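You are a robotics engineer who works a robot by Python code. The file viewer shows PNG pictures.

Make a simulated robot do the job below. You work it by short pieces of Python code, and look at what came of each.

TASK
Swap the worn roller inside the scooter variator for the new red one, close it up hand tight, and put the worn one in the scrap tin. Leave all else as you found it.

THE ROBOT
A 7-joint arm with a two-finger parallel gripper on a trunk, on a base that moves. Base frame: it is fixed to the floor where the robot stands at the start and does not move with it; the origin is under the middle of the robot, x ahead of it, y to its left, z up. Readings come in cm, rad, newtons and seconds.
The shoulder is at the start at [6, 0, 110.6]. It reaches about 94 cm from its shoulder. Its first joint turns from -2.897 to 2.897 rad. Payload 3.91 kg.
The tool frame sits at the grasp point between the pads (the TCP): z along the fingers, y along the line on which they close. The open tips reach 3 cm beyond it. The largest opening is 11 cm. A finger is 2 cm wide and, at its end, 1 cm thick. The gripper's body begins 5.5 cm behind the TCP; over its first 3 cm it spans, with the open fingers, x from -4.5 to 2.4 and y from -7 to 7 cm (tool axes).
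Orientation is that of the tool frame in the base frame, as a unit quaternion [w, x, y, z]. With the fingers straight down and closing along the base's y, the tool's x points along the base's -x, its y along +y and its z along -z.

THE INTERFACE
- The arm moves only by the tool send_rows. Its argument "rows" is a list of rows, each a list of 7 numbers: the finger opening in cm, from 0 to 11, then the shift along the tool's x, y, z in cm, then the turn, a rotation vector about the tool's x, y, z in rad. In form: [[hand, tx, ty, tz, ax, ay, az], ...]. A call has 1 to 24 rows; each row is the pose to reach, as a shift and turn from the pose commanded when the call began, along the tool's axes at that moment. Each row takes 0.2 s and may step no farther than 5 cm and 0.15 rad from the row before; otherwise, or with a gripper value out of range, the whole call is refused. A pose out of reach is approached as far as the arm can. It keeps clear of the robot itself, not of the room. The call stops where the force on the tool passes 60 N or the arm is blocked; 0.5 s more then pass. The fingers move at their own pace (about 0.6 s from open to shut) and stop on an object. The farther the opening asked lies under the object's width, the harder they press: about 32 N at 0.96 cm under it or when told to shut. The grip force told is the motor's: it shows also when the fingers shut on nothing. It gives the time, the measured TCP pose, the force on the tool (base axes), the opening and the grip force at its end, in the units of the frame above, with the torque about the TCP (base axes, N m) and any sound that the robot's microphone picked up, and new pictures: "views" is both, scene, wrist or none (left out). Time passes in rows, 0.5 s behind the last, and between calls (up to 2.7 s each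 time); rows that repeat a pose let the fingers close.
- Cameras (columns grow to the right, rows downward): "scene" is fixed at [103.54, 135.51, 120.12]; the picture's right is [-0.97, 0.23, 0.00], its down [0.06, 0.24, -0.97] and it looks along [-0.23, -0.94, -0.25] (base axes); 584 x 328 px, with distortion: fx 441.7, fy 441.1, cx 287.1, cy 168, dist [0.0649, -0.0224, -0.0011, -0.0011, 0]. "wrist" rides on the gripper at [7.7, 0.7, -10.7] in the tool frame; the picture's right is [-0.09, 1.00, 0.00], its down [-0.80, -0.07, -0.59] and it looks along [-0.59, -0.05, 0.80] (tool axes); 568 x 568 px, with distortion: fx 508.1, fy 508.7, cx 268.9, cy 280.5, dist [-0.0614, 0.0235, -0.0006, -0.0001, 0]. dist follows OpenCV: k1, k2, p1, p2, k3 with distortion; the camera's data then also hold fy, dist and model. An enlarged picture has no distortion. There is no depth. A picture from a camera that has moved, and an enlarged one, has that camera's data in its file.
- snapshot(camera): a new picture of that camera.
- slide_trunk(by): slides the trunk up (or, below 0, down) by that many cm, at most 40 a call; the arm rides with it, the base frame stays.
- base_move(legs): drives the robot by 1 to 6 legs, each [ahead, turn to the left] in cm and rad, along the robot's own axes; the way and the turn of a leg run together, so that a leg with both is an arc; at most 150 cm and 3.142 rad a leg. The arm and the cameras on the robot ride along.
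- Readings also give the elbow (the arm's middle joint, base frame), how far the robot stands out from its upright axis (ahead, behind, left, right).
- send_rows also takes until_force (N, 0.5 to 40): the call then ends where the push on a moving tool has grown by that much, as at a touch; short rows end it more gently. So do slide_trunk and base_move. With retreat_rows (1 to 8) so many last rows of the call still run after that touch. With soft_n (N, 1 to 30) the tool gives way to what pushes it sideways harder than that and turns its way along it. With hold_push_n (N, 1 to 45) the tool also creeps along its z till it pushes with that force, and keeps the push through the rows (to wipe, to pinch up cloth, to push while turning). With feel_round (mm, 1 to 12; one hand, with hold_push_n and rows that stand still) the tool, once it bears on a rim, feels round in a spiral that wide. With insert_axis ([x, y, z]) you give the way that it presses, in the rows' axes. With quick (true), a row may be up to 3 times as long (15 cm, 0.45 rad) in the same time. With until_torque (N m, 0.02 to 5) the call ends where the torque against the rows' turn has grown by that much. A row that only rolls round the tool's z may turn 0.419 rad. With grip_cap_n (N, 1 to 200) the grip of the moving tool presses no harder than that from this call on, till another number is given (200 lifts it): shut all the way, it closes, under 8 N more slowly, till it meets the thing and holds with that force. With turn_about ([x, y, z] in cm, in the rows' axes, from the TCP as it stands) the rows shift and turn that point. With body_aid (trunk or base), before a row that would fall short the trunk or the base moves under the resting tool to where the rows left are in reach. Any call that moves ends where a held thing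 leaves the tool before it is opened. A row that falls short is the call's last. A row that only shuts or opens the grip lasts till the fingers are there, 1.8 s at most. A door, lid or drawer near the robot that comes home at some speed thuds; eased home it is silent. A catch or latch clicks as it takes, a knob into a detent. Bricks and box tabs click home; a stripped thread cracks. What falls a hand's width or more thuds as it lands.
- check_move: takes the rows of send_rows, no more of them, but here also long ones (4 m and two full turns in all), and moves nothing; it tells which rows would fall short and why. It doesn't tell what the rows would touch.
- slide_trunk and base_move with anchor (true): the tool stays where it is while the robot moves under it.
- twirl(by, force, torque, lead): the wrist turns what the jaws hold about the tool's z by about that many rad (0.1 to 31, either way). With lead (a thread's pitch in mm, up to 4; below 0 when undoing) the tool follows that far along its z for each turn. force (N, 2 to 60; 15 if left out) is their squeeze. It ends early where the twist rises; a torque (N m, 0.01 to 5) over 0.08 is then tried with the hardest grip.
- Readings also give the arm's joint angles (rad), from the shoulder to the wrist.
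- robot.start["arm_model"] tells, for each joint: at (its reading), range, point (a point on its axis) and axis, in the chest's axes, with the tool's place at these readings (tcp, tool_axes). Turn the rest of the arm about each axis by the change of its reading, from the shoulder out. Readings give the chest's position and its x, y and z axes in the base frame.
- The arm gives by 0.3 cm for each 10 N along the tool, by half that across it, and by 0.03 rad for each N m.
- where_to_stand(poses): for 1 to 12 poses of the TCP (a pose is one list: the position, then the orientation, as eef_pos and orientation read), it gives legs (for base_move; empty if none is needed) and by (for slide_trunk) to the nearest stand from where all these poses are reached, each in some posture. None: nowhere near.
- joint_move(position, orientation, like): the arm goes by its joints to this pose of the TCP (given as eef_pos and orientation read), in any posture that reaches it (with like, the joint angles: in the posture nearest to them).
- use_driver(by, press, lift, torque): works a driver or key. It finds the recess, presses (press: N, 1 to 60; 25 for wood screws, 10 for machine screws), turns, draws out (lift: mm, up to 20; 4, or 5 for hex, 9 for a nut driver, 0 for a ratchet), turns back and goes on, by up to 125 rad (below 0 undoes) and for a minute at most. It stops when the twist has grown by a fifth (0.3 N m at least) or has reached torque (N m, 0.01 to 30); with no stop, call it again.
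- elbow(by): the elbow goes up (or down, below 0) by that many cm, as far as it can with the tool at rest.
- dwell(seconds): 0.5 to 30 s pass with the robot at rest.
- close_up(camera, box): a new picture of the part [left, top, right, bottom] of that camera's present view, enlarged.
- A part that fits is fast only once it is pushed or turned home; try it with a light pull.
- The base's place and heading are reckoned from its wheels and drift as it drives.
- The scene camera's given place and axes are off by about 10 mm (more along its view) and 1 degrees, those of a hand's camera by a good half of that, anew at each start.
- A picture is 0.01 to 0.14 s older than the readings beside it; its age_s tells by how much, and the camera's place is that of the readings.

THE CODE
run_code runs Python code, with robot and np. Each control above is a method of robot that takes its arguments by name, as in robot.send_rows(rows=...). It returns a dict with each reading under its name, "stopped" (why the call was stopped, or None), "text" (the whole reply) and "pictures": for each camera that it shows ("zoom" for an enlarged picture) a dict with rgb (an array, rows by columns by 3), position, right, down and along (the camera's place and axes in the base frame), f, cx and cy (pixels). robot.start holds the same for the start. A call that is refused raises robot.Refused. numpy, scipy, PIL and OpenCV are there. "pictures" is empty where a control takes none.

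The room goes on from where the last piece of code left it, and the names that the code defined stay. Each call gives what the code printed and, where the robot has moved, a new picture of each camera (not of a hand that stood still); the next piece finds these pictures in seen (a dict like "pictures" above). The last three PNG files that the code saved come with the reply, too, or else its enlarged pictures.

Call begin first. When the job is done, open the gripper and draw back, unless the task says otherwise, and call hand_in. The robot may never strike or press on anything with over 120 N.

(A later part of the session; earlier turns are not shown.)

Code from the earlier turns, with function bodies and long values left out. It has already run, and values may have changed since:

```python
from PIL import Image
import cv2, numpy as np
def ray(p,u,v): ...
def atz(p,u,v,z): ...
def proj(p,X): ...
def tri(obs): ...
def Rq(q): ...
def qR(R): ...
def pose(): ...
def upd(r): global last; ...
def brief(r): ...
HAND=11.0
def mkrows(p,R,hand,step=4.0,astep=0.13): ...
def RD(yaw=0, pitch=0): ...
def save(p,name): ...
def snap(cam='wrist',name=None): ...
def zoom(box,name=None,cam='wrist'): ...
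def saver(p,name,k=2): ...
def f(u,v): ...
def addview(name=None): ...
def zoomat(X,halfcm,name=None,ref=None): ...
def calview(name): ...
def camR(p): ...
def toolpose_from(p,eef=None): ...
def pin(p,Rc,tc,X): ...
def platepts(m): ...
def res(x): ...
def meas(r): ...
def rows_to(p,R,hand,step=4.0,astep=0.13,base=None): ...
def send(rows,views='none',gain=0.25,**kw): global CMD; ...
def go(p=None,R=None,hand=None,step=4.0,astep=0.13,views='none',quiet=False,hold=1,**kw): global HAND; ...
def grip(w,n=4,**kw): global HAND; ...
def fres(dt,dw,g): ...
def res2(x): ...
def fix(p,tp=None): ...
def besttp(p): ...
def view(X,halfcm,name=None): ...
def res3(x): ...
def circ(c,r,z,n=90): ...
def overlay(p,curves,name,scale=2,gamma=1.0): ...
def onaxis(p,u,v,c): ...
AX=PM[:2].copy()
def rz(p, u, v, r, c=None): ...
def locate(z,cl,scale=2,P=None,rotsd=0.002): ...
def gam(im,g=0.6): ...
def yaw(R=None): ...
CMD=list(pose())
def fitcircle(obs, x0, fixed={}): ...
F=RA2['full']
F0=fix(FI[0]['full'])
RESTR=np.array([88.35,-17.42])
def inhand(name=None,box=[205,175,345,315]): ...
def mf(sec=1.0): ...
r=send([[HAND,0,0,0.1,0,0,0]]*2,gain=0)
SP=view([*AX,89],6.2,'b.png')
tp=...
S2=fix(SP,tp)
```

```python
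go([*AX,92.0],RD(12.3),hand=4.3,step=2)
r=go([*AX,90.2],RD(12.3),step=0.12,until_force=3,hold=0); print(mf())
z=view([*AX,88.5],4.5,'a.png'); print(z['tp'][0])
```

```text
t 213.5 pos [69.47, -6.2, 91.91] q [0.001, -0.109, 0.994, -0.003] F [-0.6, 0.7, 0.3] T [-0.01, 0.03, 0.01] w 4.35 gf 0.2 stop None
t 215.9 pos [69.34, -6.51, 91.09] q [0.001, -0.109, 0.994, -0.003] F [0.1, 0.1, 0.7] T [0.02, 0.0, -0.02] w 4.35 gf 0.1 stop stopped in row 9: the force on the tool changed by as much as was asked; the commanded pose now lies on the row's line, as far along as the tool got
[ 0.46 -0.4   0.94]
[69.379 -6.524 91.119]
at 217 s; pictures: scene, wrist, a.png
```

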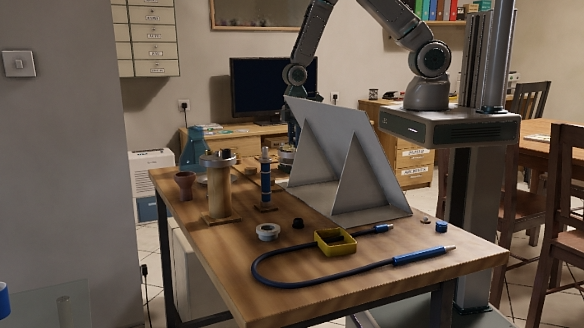

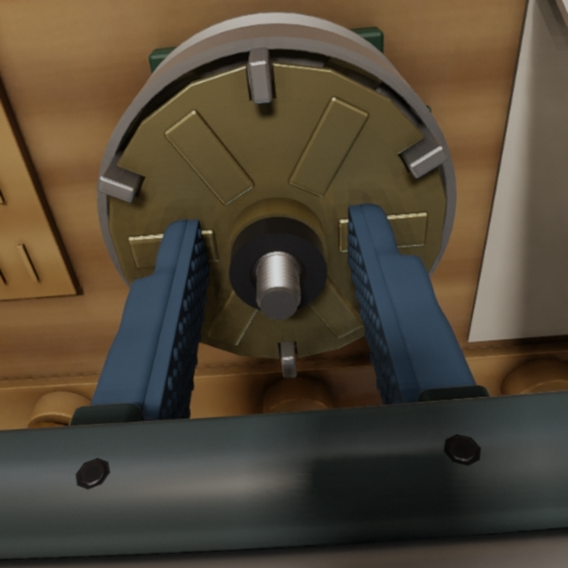

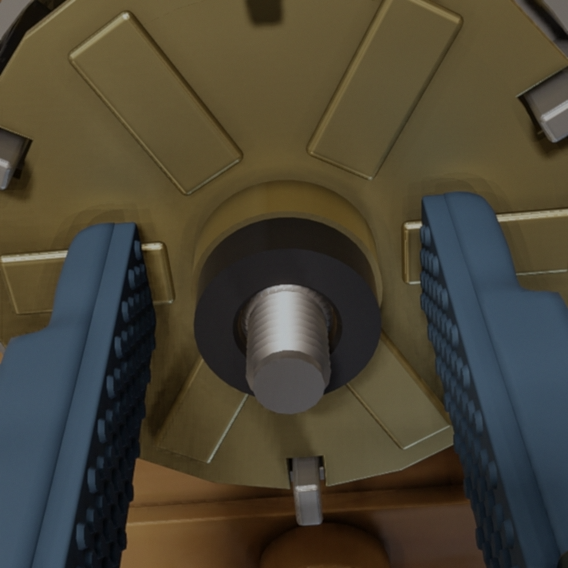

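```python
tp=locate(z,[(69,56),(128,12),(243,157),(187,194),(463,18),(373,179),(309,151),(403,223),(405,284),(165,243),(173,302),(0,256),(208,463),(403,449)],scale=1)
print(mf())
r=send([[HAND,0,0,0.1,0,0,0]]*2,gain=0); print(r['eef_pos'],mf())
go([*AX,92.2],RD(12.3),step=0.5)
z=view([*AX,88.5],4.5,'a.png'); print(z['tp'][0])
```

```text
shift [ 0.036 -0.035 -0.097 -0.     0.001  0.001] rms 1.0233392976618088 tool [69.416 -6.56  91.022]
[ 0.25 -0.29  0.75]
[69.33, -6.51, 91.08] [ 0.06 -0.23  2.75]
t 220.4 pos [69.6, -6.46, 92.29] q [-0.001, -0.104, 0.995, 0.002] F [-0.1, 0.9, -0.2] T [0.02, -0.01, 0.04] w 4.35 gf 0.0 stop None
[69.63  -6.496 92.217]
at 220 s; pictures: scene, wrist, a.png
```

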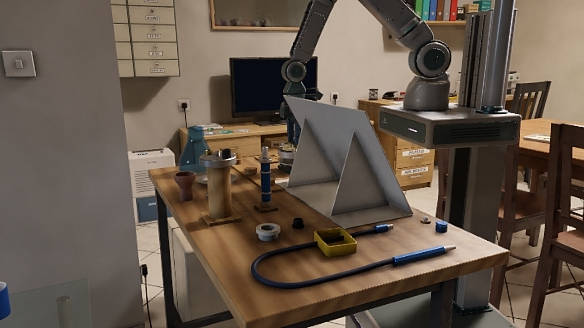

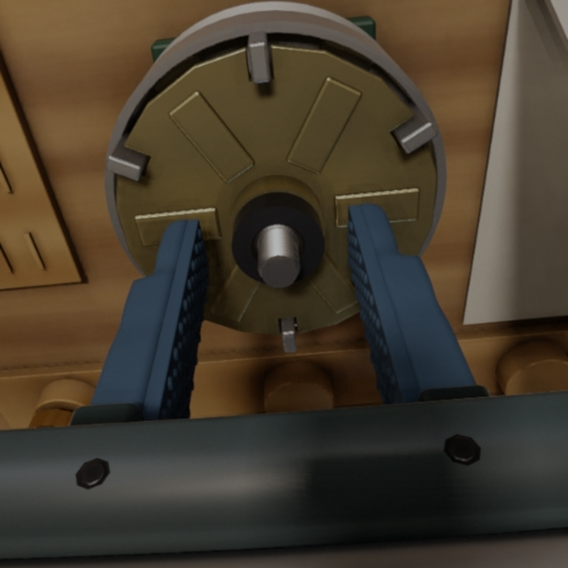

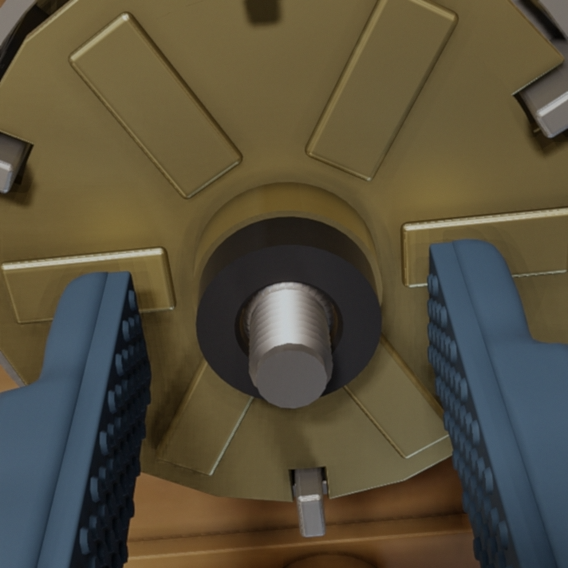

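```python
r=grip(0,n=7,grip_cap_n=20); print(mf())
SPG=dict(z=inhand(),pose=pose(),cmd=[CMD[0].copy(),CMD[1]])
r=go(CMD[0]+[0,0,1.0],step=0.25,until_force=6); 
r=go(CMD[0]+[0,0,3.0],step=0.5,until_force=6); 
z=inhand(); Image.fromarray(gam(np.hstack([SPG['z']['rgb'],z['rgb']]))).save('a.png')
```

```text
t 222.6 pos [69.62, -6.43, 92.25] q [-0.002, -0.104, 0.995, 0.001] F [-0.5, 0.4, -0.3] T [-0.01, -0.01, -0.02] w 2.71 gf 18.5 stop None
[-0.28 -0.24 -0.01]
t 225.1 pos [69.79, -6.43, 93.17] q [-0.002, -0.104, 0.995, 0.001] F [0.7, 0.2, -0.6] T [-0.03, 0.03, -0.02] w 2.71 gf 18.2 stop None
t 226.8 pos [69.83, -6.44, 96.21] q [-0.002, -0.104, 0.995, 0.001] F [1.7, 0.5, -0.2] T [0.02, -0.02, 0.01] w 2.71 gf 18.0 stop None
at 227 s; pictures: scene, wrist, a.png
```

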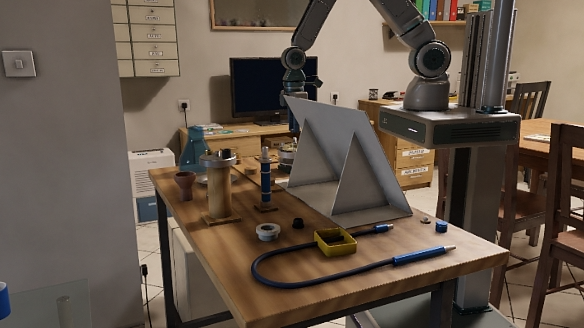

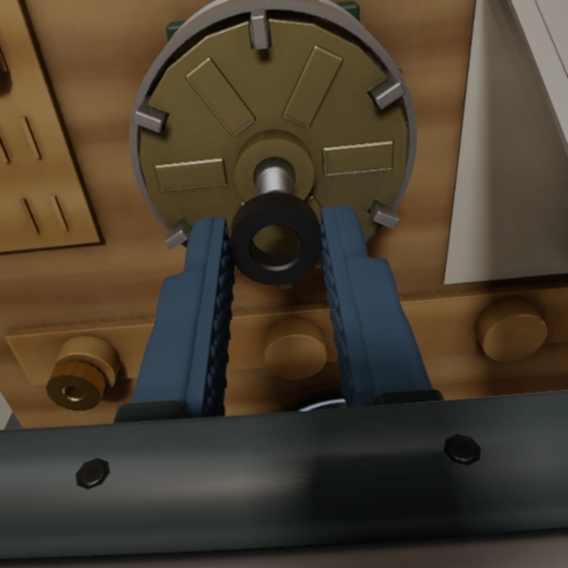

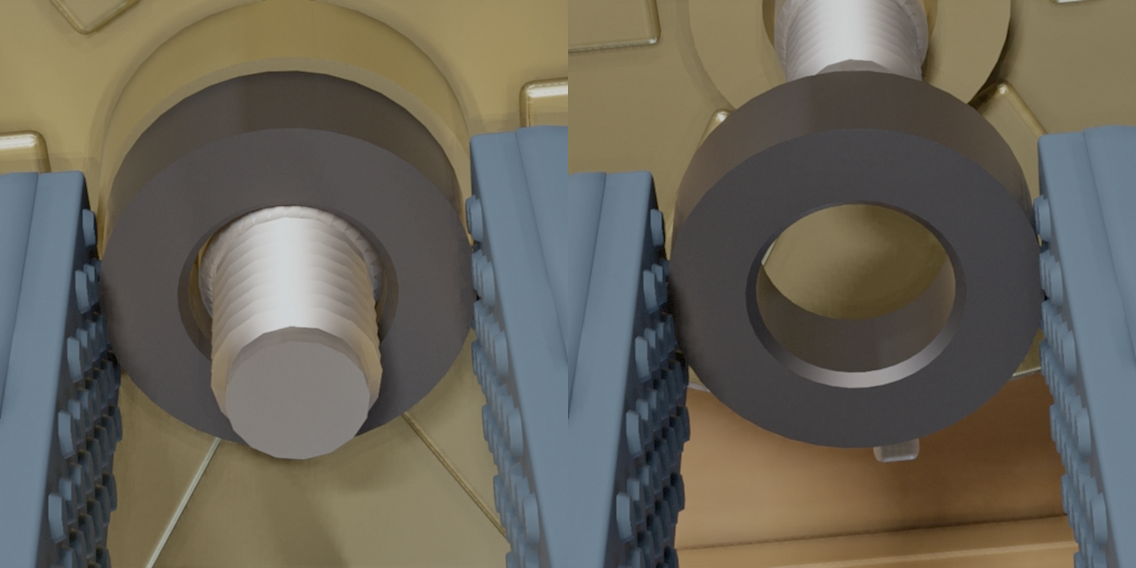

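```python
SPXY=np.array([86.8,-10.6])
go([*SPXY,97],RD(12.3),quiet=True)
go([*SPXY,85],RD(12.3),step=3,until_force=8)
r=go([*SPXY,82],RD(12.3),step=0.15,until_force=3,hold=0); print(mf())
inhand('a.png');
```

```text
t 233.6 pos [86.8, -10.7, 85.08] q [0.001, -0.105, 0.994, 0.001] F [0.8, 0.2, -0.2] T [0.03, -0.02, 0.01] w 2.71 gf 18.6 stop None
t 235.8 pos [86.84, -10.64, 84.14] q [0.001, -0.105, 0.994, 0.001] F [0.0, -0.3, 0.8] T [0.01, 0.04, 0.0] w 2.71 gf 17.8 stop stopped in row 8: the force on the tool changed by as much as was asked; the commanded pose now lies on the row's line, as far along as the tool got
[0.24 0.14 0.32]
at 237 s; pictures: scene, wrist, a.png
```

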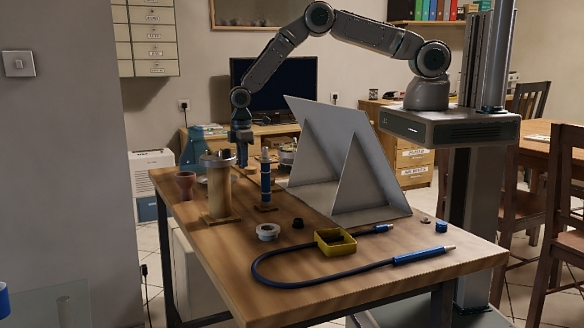

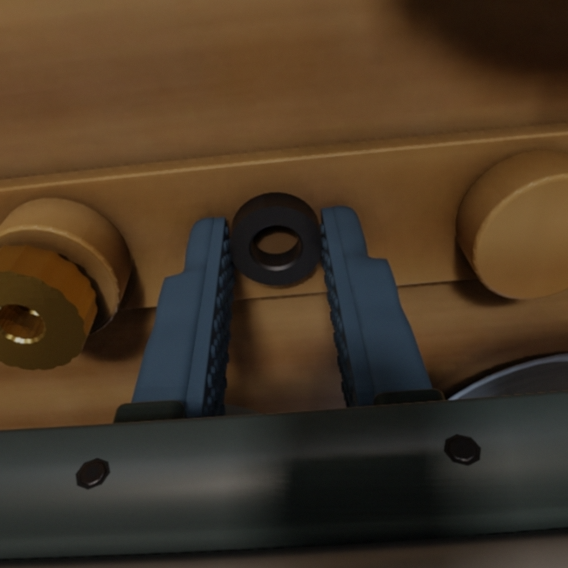

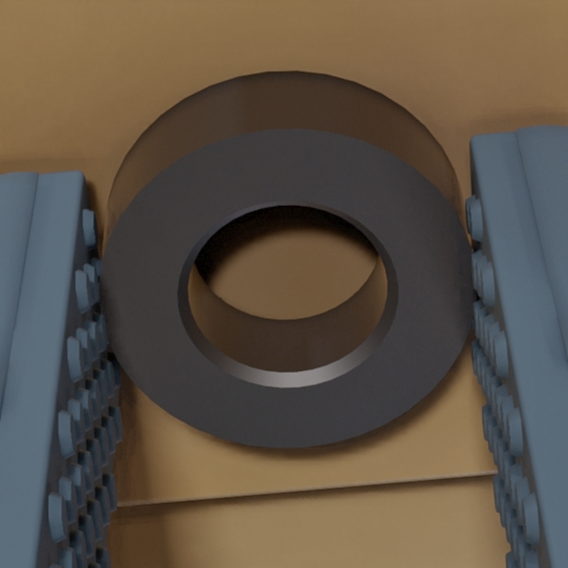

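```python
r=send([[HAND,0,0,0.1,0,0,0]]*2,gain=0); f1=mf(); print(r['eef_pos'],f1)
assert f1[2]>1.5
send([[HAND,0,0,-0.08,0,0,0]],gain=0)
SPPARK=[CMD[0].copy(),CMD[1]]
grip(4.2)
go(CMD[0]+[0,0,5],step=2)
SPV=view([*SPXY,81.5],3.5,'a.png')
go([*SPXY,97],quiet=True)
go([*AX,97],RD(12.3),hand=4.4,quiet=True)
go([*AX,93],RD(12.3),step=2)
go([*AX,91.3],RD(12.3),step=0.4,until_force=4)
PG0=view([*AX,88],6.5,'b.png'); print(PG0['tp'][0])
```

```text
[86.84, -10.65, 84.14] [-0.19 -0.03  2.53]
t 240.0 pos [86.93, -10.73, 84.13] q [0.001, -0.107, 0.994, 0.001] F [-0.5, 0.9, 0.3] T [0.0, 0.01, -0.01] w 4.19 gf 0.0 stop None
t 241.1 pos [86.89, -10.73, 88.96] q [0.001, -0.107, 0.994, 0.001] F [0.3, -0.4, -0.7] T [0.04, 0.02, -0.02] w 4.19 gf 0.1 stop None
t 244.5 pos [69.49, -6.5, 92.96] q [0.0, -0.107, 0.994, 0.002] F [-0.3, -0.1, 0.4] T [0.03, 0.02, 0.02] w 4.4 gf 0.1 stop None
t 246.0 pos [69.67, -6.56, 91.46] q [0.0, -0.107, 0.994, 0.002] F [-0.1, 0.1, 0.2] T [-0.04, 0.01, 0.02] w 4.4 gf 0.1 stop None
[69.571 -6.544 91.388]
at 246 s; pictures: scene, wrist, a.png, b.png
```

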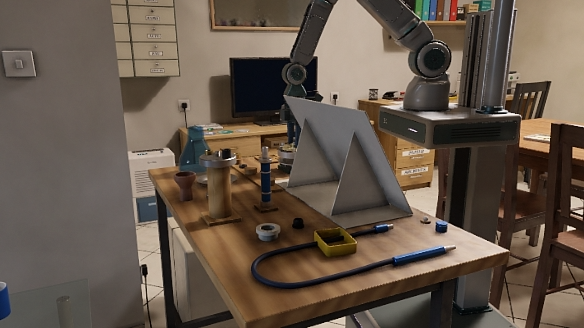

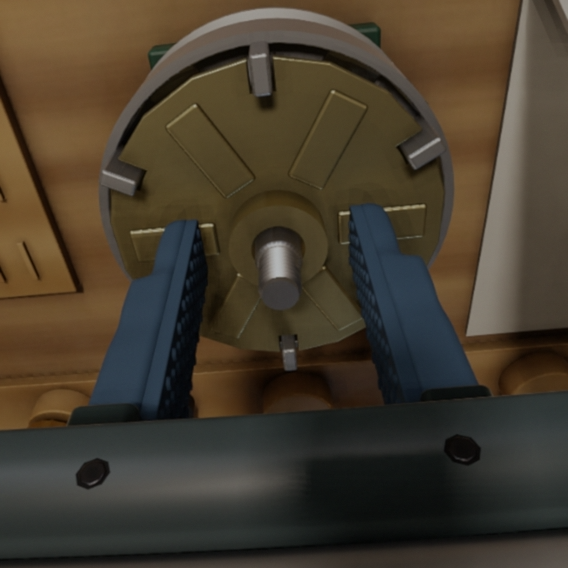

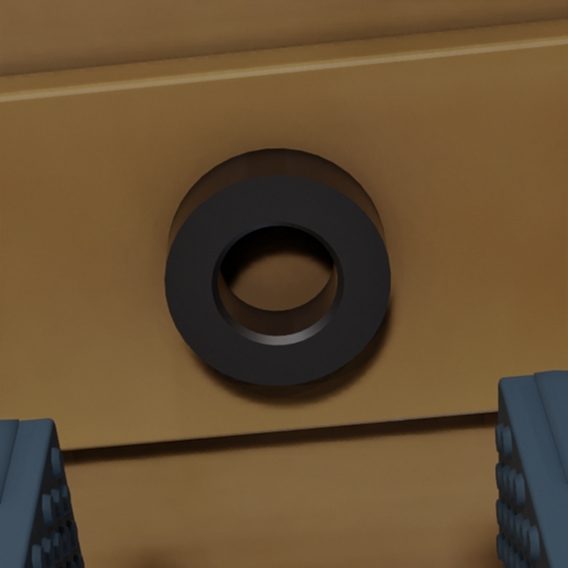

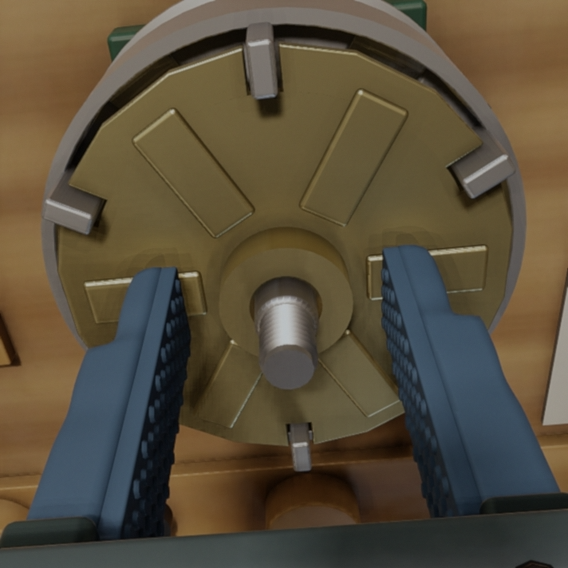

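```python
send([[HAND,0,0,0.15,0,0,0]]*2,gain=0)
r=grip(0,n=7,grip_cap_n=200); print(mf())
PG=dict(z=view([*AX,88],6.5,'a.png'),pose=pose(),cmd=[CMD[0].copy(),CMD[1]]); print(PG['z']['tp'][0])
PGfull=zoom([90,0,470,380])
r=go(CMD[0]+[0,0,1.0],step=0.2,until_force=8); print(mf())
if not r['stopped']:
    r=go([*PG['cmd'][0][:2],95],step=0.3,until_force=8); print(mf())
PGfull2=zoom([90,0,470,380],'b.png')
```

```text
t 248.3 pos [69.58, -6.45, 91.17] q [-0.002, -0.107, 0.994, -0.001] F [0.0, 1.8, -0.1] T [-0.02, -0.01, 0.0] w 2.94 gf 32.0 stop None
[-0.02  0.34  0.31]
[69.563 -6.521 91.188]
t 250.7 pos [69.51, -6.43, 92.18] q [-0.002, -0.107, 0.994, -0.001] F [-0.3, -0.2, -2.0] T [0.0, -0.01, 0.03] w 2.94 gf 32.1 stop None
[-0.3   0.06 -1.89]
t 254.3 pos [69.57, -6.49, 95.01] q [-0.002, -0.107, 0.994, -0.001] F [-0.4, 1.1, -2.6] T [-0.01, 0.02, -0.01] w 2.94 gf 31.8 stop None
[-0.05 -0.08 -1.94]
at 255 s; pictures: scene, wrist, a.png, b.png
```

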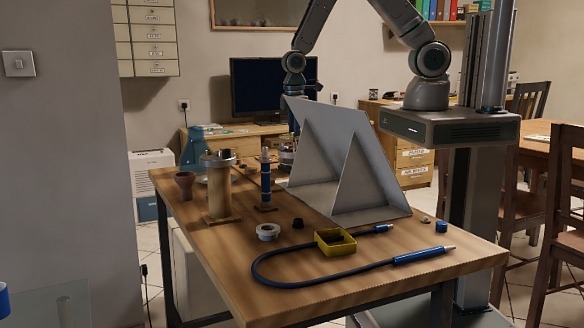

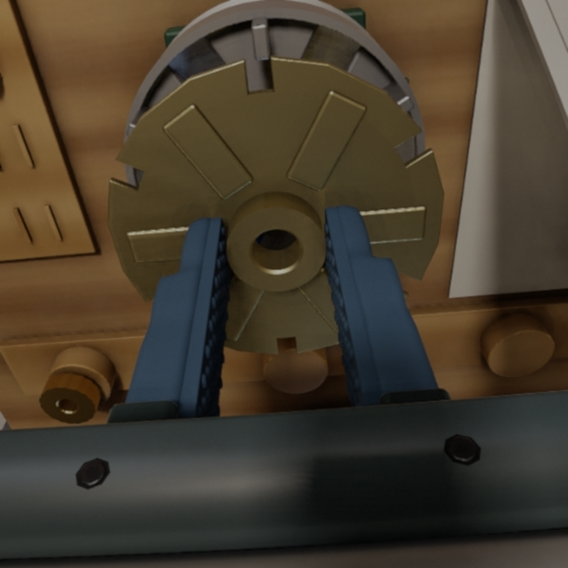

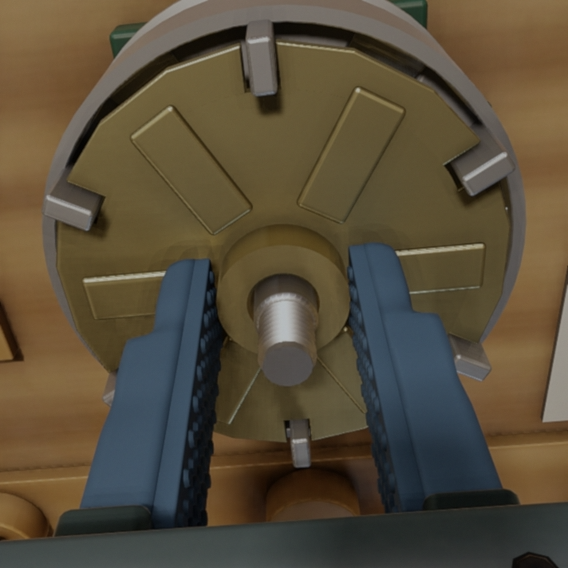

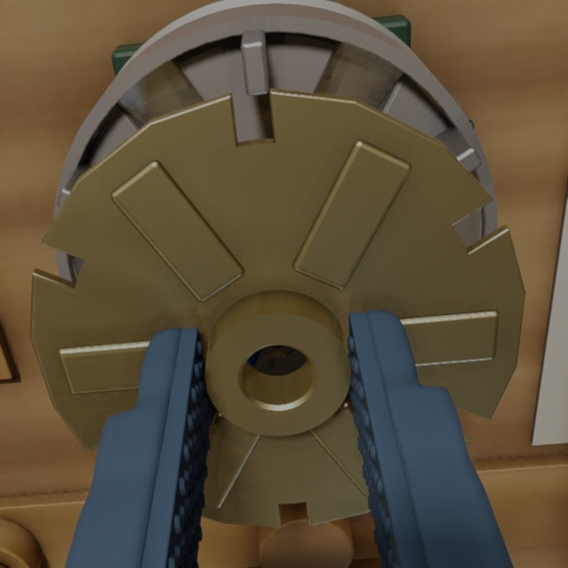

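```python
go([*AX,98],RD(12.3),step=1.5,quiet=True)
zoom([250,110,320,180],'a.png',cam='scene')
RESTM=np.array([85.05,-3.17])
go([85.05,-6.5,98],RD(12.3),step=2,quiet=True)
go([*RESTM,96],RD(12.3),step=2,quiet=True)
go([*RESTM,89],RD(12.3),step=2,until_force=5)
zoom([215,140,285,190],'b.png',cam='scene')
```

```text
t 262.5 pos [84.96, -3.32, 88.99] q [0.002, -0.108, 0.994, 0.001] F [0.7, -0.1, -2.1] T [-0.03, -0.03, -0.05] w 2.94 gf 32.0 stop None
at 263 s; pictures: scene, wrist, a.png, b.png
```

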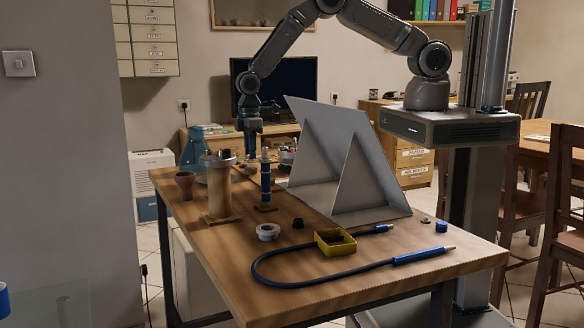

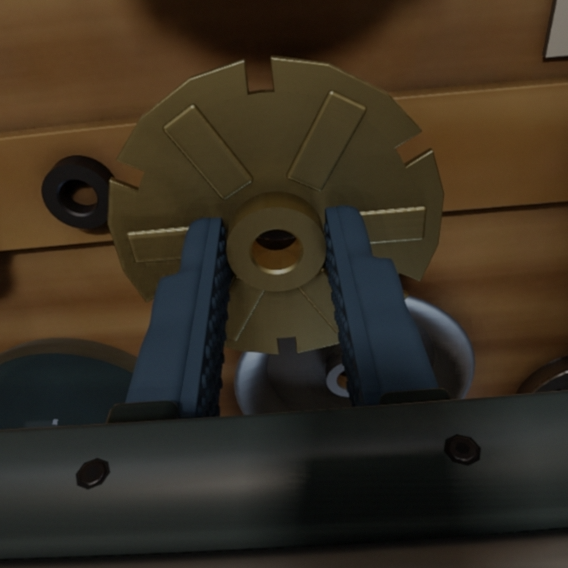

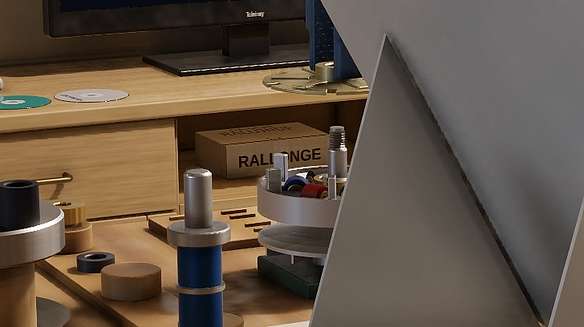

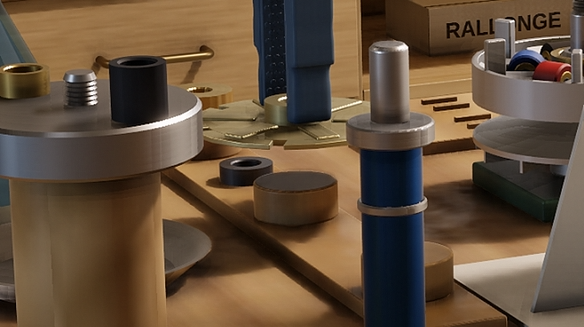

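```python
go([*RESTM,87.0],RD(12.3),step=1,until_force=5)
r=go([*RESTM,84.8],RD(12.3),step=0.15,until_force=3.5,hold=0); f1=mf(); print(f1)
zoom([215,140,285,190],'b.png',cam='scene');
```

```text
t 263.7 pos [85.13, -3.07, 87.08] q [0.002, -0.108, 0.994, 0.001] F [0.2, -0.2, -2.1] T [-0.02, 0.01, 0.04] w 2.94 gf 32.1 stop None
t 265.9 pos [85.05, -3.17, 86.24] q [0.002, -0.108, 0.994, 0.0] F [-0.3, 0.1, 0.4] T [0.0, 0.02, -0.01] w 2.94 gf 32.3 stop stopped in row 8: the force on the tool changed by as much as was asked; the commanded pose now lies on the row's line, as far along as the tool got
[-0.03  0.06  0.13]
at 267 s; pictures: scene, wrist, b.png
```

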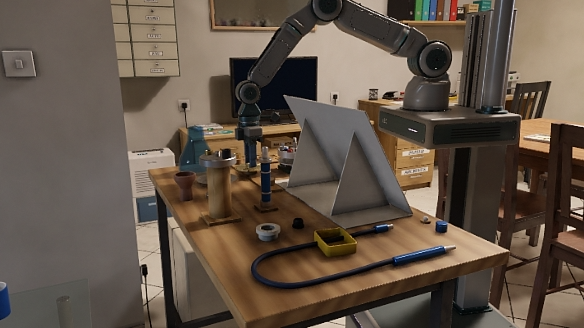

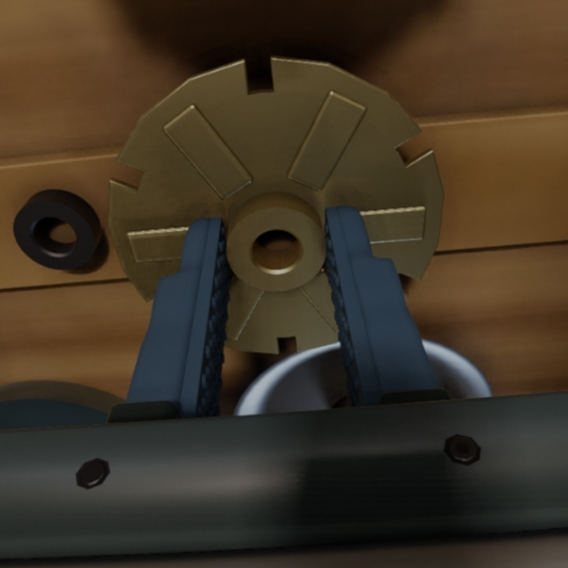

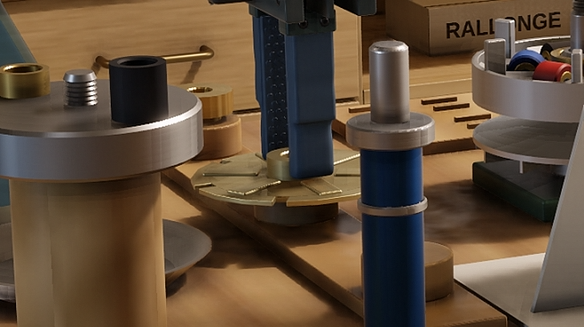

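```python
z=zoom([220,290,380,420],'a.png')
Fp=fix(snap())
print(fitcircle([(Fp,[(237,412),(270,372),(330,345),(430,340),(470,362),(492,395)]),(F,[(420,178),(496,235),(370,200),(470,190),(470,290),(420,311)]),(F0,[(345,300),(403,335),(385,307),(360,378),(390,365)])],[95,1.5,82,5.5]))
zoom([205,160,255,195],'b.png',cam='scene');
```

```text
(array([96.505,  2.61 , 80.983,  6.201]), np.float64(0.22749161550301672))
at 267 s; pictures: a.png, b.png
```

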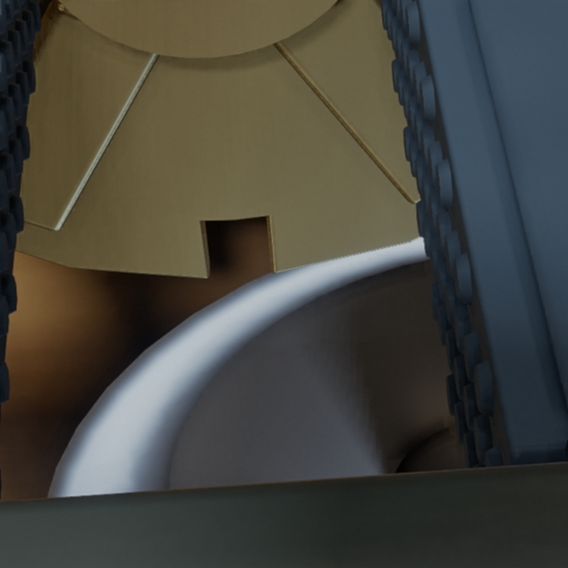

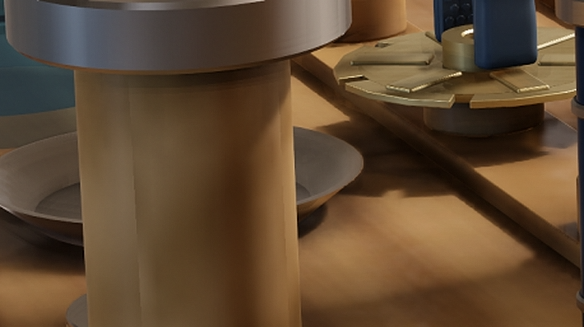

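```python
PLPARK=[CMD[0].copy(),CMD[1]]
grip(4.4)
PLP0=zoom([90,0,470,380])
go(CMD[0]+[0,0,6],step=2)
PLV=view([*RESTM,83],6.5,'a.png')
go([85.05,-6.5,99],RD(12.3),quiet=True)
go([AX[0]+2,AX[1],99],RD(12.3),hand=8)
O1=view([*AX,86.5],6.2); Image.fromarray(cv2.resize(gam(O1['rgb'],0.7),None,fx=2,fy=2,interpolation=cv2.INTER_CUBIC)).save('b.png')
```

```text
t 268.0 pos [85.04, -3.16, 86.25] q [0.002, -0.107, 0.994, 0.001] F [0.2, 0.1, 0.9] T [-0.02, 0.02, 0.01] w 4.45 gf 0.1 stop None
t 269.1 pos [85.18, -3.13, 92.22] q [0.002, -0.107, 0.994, 0.001] F [0.0, -0.2, 0.0] T [-0.02, 0.0, 0.01] w 4.45 gf 0.2 stop None
t 271.5 pos [71.68, -6.55, 99.1] q [-0.004, -0.108, 0.994, -0.003] F [-0.4, 0.0, -0.1] T [0.0, 0.0, -0.01] w 8.03 gf 0.1 stop None
at 271 s; pictures: scene, wrist, a.png, b.png
```

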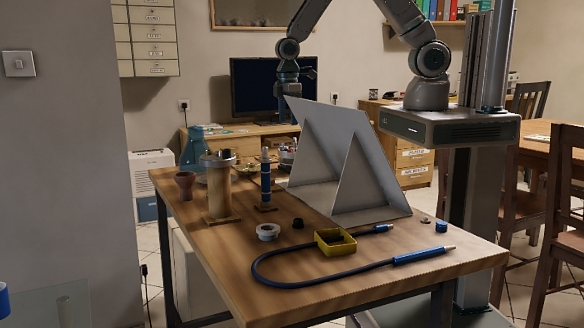

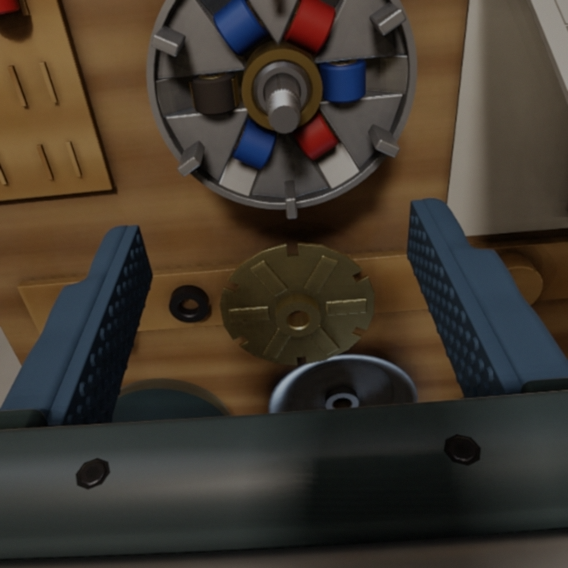

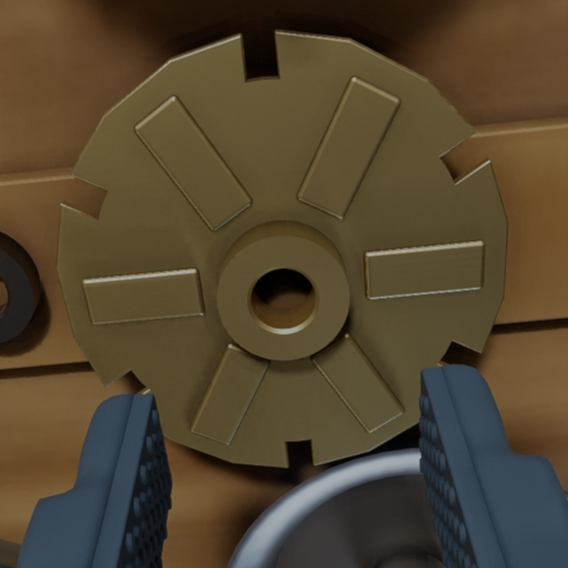

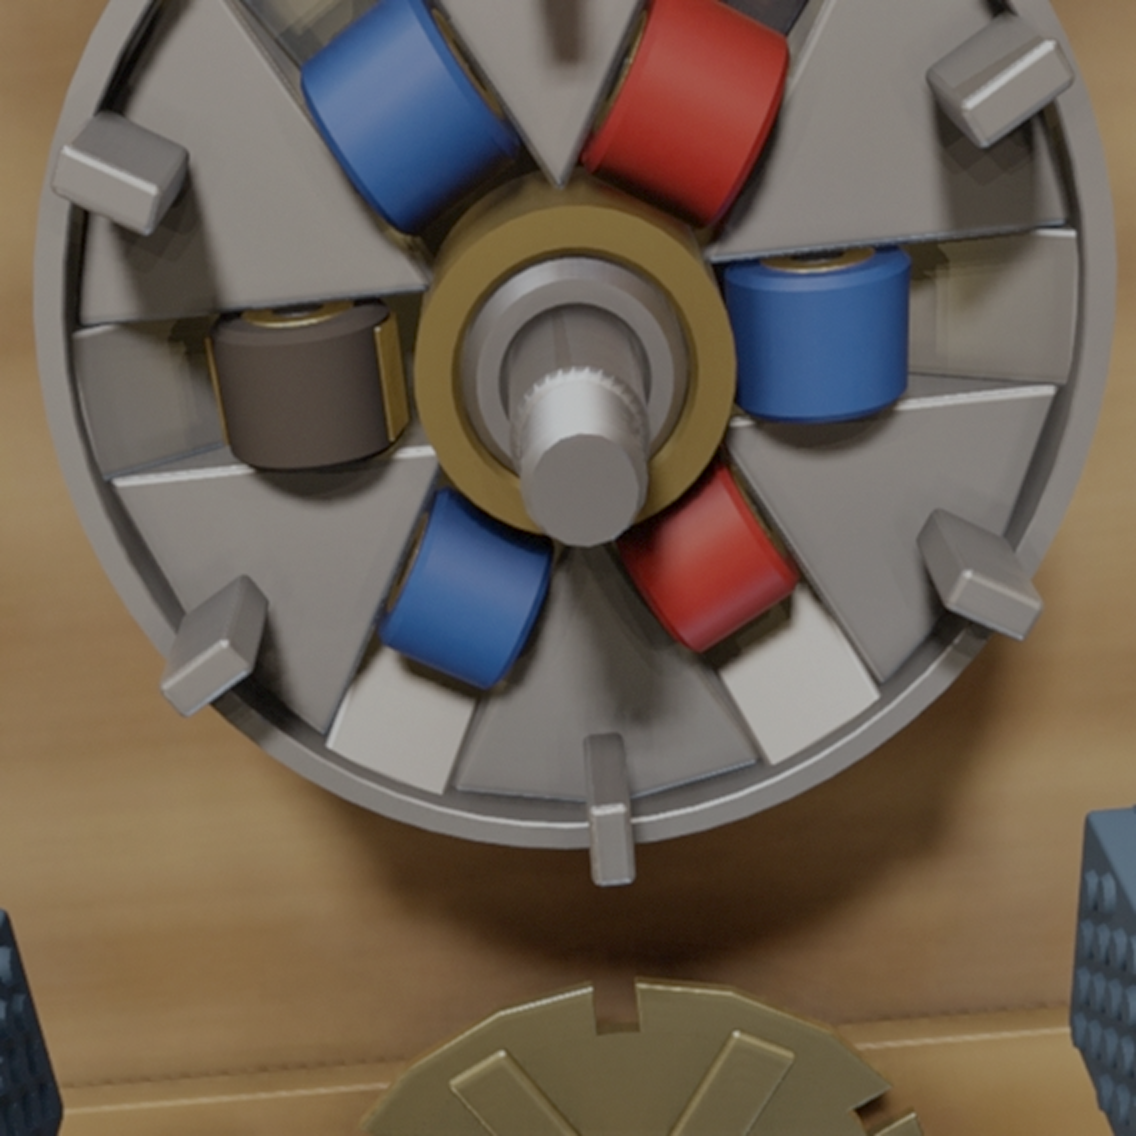

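```python
def big(z,name,g=0.7): Image.fromarray(cv2.resize(gam(z['rgb'],g),None,fx=2,fy=2,interpolation=cv2.INTER_CUBIC)).save(name)
TH=np.radians(282.3); ER=np.array([np.cos(TH),np.sin(TH),0]); ET=np.array([-np.sin(TH),np.cos(TH),0])
A3=np.array([*AX,0.])
def L(r_,t_,z_): return A3+ER*r_+ET*t_+np.array([0,0,z_])
def toL(X): X=np.array(X)-A3; return np.array([X@ER,X@ET,X[2]])
go(L(2.8,-6.5,95.5),RD(12.3,22),hand=8)
O2=view(L(2.3,0,86.5),4.0); big(O2,'a.png')
go(L(2.8,-1,99),RD(50,0),quiet=True)
go(L(2.5,0,96),RD(102.3,0))
O3=view(L(2.3,0,86.5),4.0); big(O3,'b.png')
go(L(8,0,94),RD(102.3,22))
O4=view(L(2.3,0,86.5),4.0); big(O4,'c.png')
```

```text
t 272.7 pos [63.96, -10.72, 95.48] q [0.189, -0.106, 0.976, 0.022] F [-0.4, -0.2, 0.6] T [0.02, -0.01, 0.0] w 8.03 gf 0.0 stop None
t 276.3 pos [70.21, -9.02, 96.01] q [0.003, 0.779, -0.627, -0.001] F [0.4, 0.1, 0.9] T [0.02, -0.01, 0.01] w 8.03 gf 0.0 stop None
t 277.6 pos [71.28, -14.32, 93.99] q [-0.12, 0.765, -0.615, -0.147] F [0.5, -0.5, 0.0] T [0.04, -0.03, -0.03] w 8.03 gf 0.2 stop None
at 278 s; pictures: scene, wrist, a.png, b.png, c.png
```

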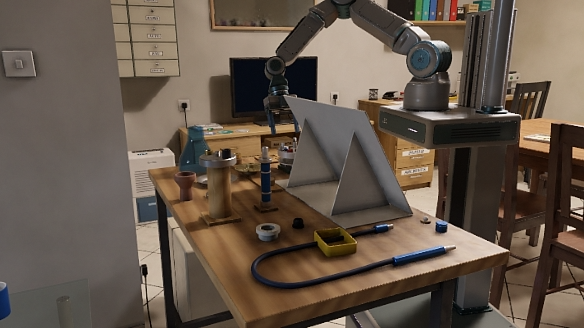

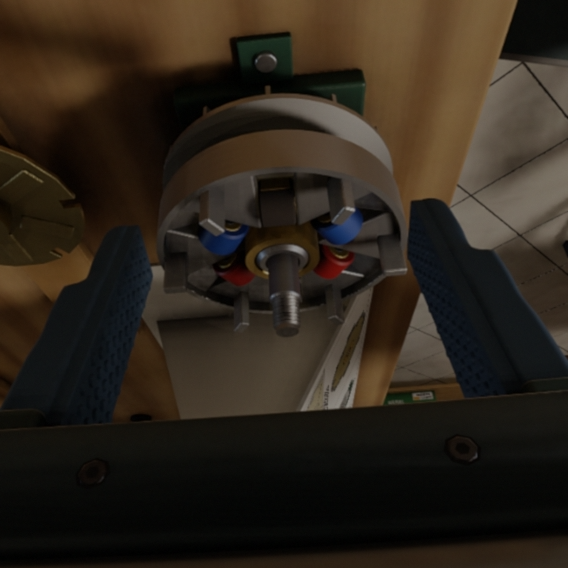

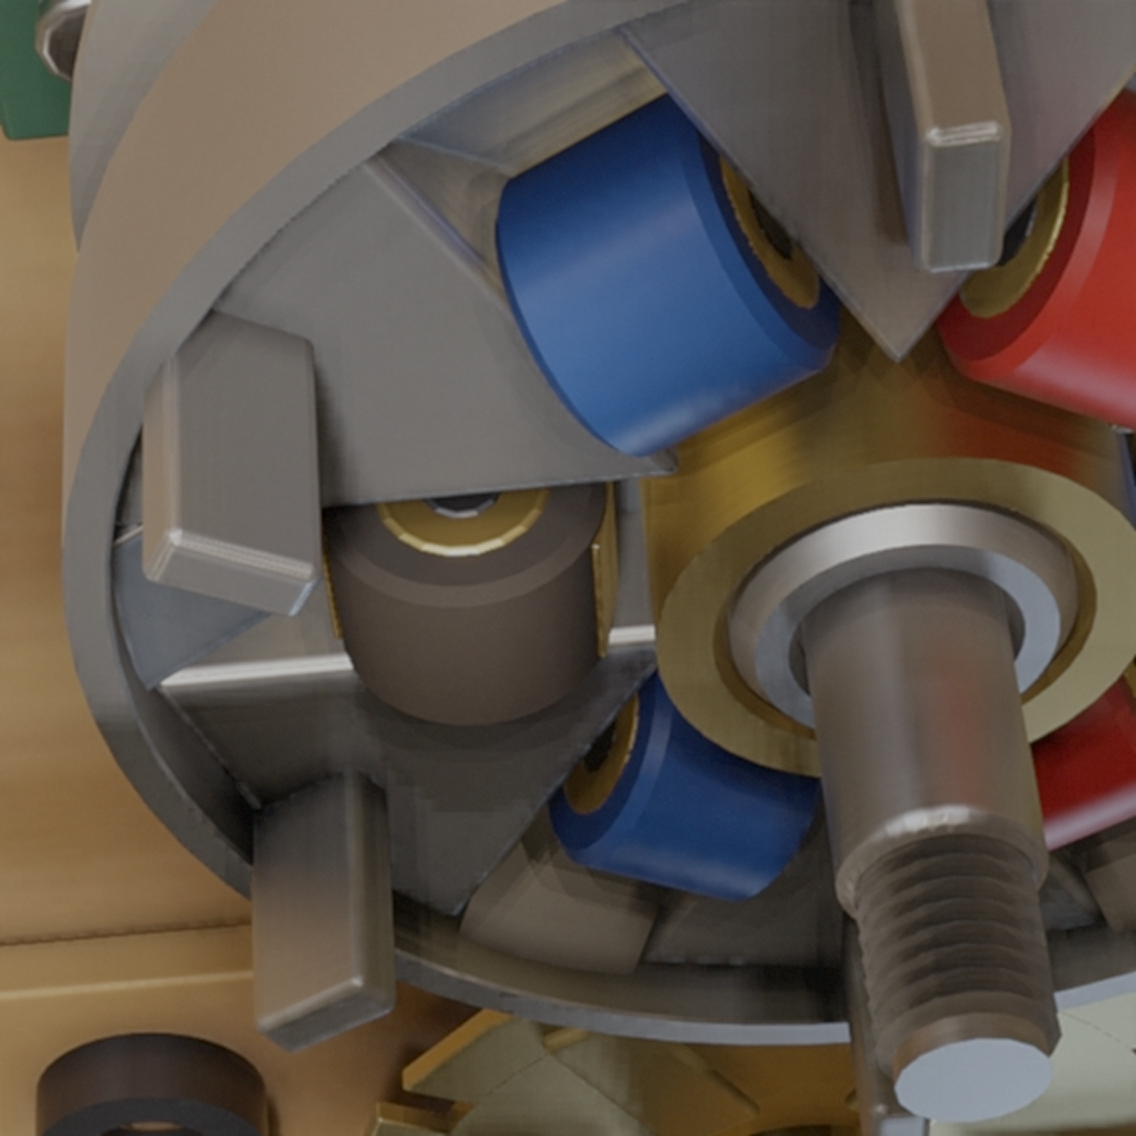

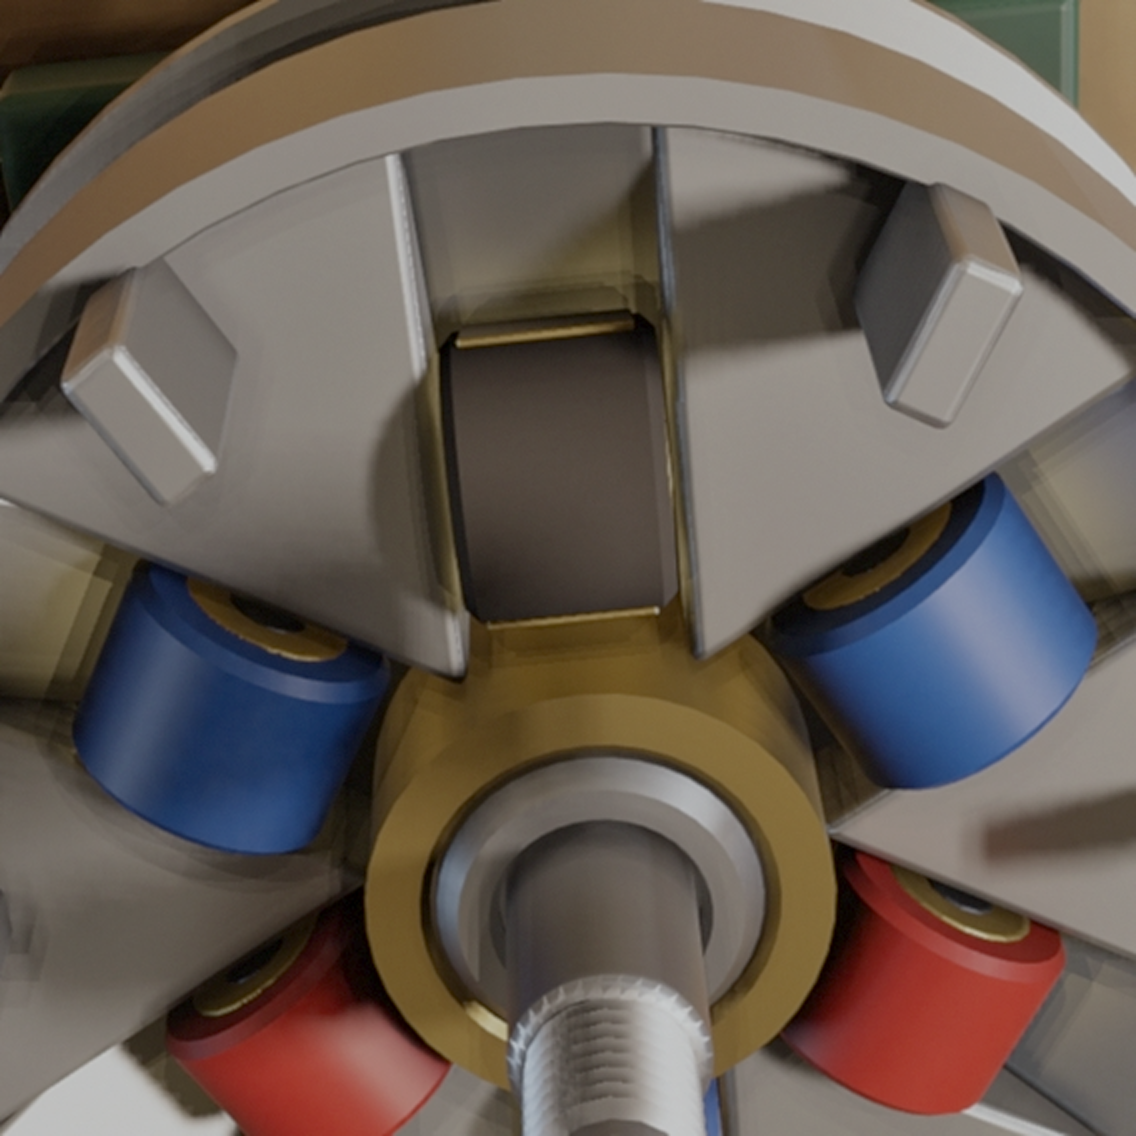

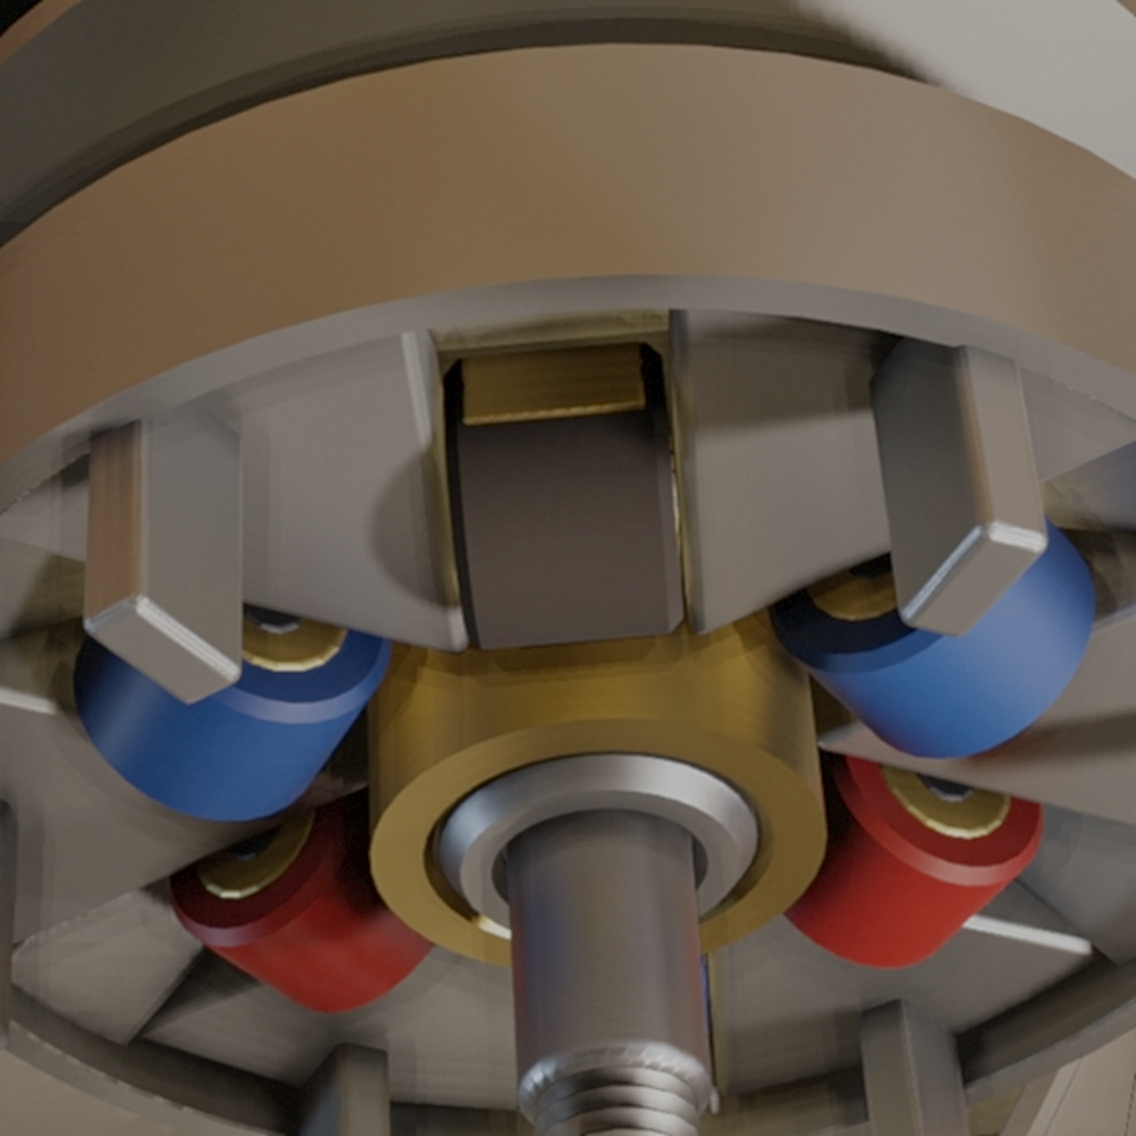

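```python
def h(u,v): return (u+0.5)/2-0.5,(v+0.5)/2-0.5
def T(*obs):
    X,e=tri([(p,*h(u,v)) for p,u,v in obs]); return toL(X),e
print('tip+',T((O3,458,676),(O4,460,648)))
print('tip-',T((O3,702,658),(O4,697,632),(O2,677,465)))
print('outer+',T((O1,113,483),(O2,160,686)))
for a,b in zip([(62,385),(120,347),(217,468),(167,504),(968,260),(1021,285),(945,428),(886,400)],[(85,628),(142,598),(240,675),(190,703),(990,527),(1046,540),(960,635),(902,622)]):
    print('post',T((O3,*a),(O4,*b)))
print('post- inner corner',T((O3,886,400),(O4,902,622),(O2,295,614),(O1,148,235)))
print('post base',T((O3,236,352),(O4,240,430)))
print('flat',T((O3,457,345),(O4,465,423)),T((O3,633,328),(O4,643,408)))
print('hub top',onaxis(O3,*h(601,896),AX),onaxis(O4,*h(598,843),AX),onaxis(O2,*h(905,615),AX))
def att(p,u,v,t_):
    o,d=ray(p,*h(u,v)); s_=(t_-(o-A3)@ET)/(d@ET); return toL(o+s_*d)
print('roller face centre',att(O2,462,487,-0.75),'top',att(O2,468,590,-0.75),att(O2,470,724,0.65))
print('rim',T((O3,590,122),(O4,600,310)))
```

```text
tip+ (array([ 1.568,  0.87 , 86.493]), [0.01, 0.01])
tip- (array([ 1.488, -0.89 , 86.447]), [0.017, 0.027, 0.012])
outer+ (array([ 5.316,  0.759, 86.599]), [0.028, 0.028])
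post (array([ 4.691,  2.937, 88.532]), [0.011, 0.011])
post (array([ 4.872,  2.549, 88.485]), [0.009, 0.009])
post (array([ 4.059,  2.08 , 88.504]), [0.011, 0.011])
post (array([ 3.877,  2.427, 88.551]), [0.009, 0.009])
post (array([ 4.878, -2.612, 88.511]), [0.012, 0.012])
post (array([ 4.687, -2.946, 88.492]), [0.002, 0.002])
post (array([ 3.846, -2.461, 88.51 ]), [0.004, 0.004])
post (array([ 4.078, -2.093, 88.548]), [0.007, 0.007])
post- inner corner (array([ 4.016, -2.119, 88.474]), [0.034, 0.033, 0.022, 0.058])
post base (array([ 4.104,  2.088, 86.504]), [0.018, 0.018])
flat (array([ 4.006,  0.594, 86.53 ]), [0.009, 0.009]) (array([ 3.999, -0.597, 86.532]), [0.001, 0.001])
hub top [69.55  -6.512 87.136] [69.551 -6.512 87.237] [69.555 -6.495 87.203]
roller face centre [ 2.981 -0.75  86.321] top [ 2.986 -0.75  87.255] [ 3.085  0.65  87.302]
rim (array([ 5.528, -0.401, 87.089]), [0.027, 0.027])
at 278 s; pictures: none, as the robot has not moved
```

```python
go(L(8,0,97),RD(102.3,0),quiet=True)
go([70,-23.5,91],RD(102.3,0),hand=8)
TRX=np.array([69.3,-22.3,81.5])
T1=view(TRX,4.5); big(T1,'a.png')
go([68,-24,95],RD(55,0),quiet=True)
go([63.5,-23.5,91],RD(12.3,15))
T2=view(TRX,4.5); big(T2,'b.png')
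```

```text
t 279.9 pos [70.12, -23.61, 91.1] q [0.002, 0.779, -0.628, -0.003] F [0.1, -0.2, 0.5] T [-0.04, 0.02, -0.01] w 8.03 gf 0.1 stop None
t 283.9 pos [63.42, -23.34, 90.95] q [0.128, -0.106, 0.986, 0.012] F [-0.6, -0.6, 0.7] T [-0.03, -0.03, 0.0] w 8.03 gf 0.0 stop None
at 284 s; pictures: scene, wrist, a.png, b.png
```

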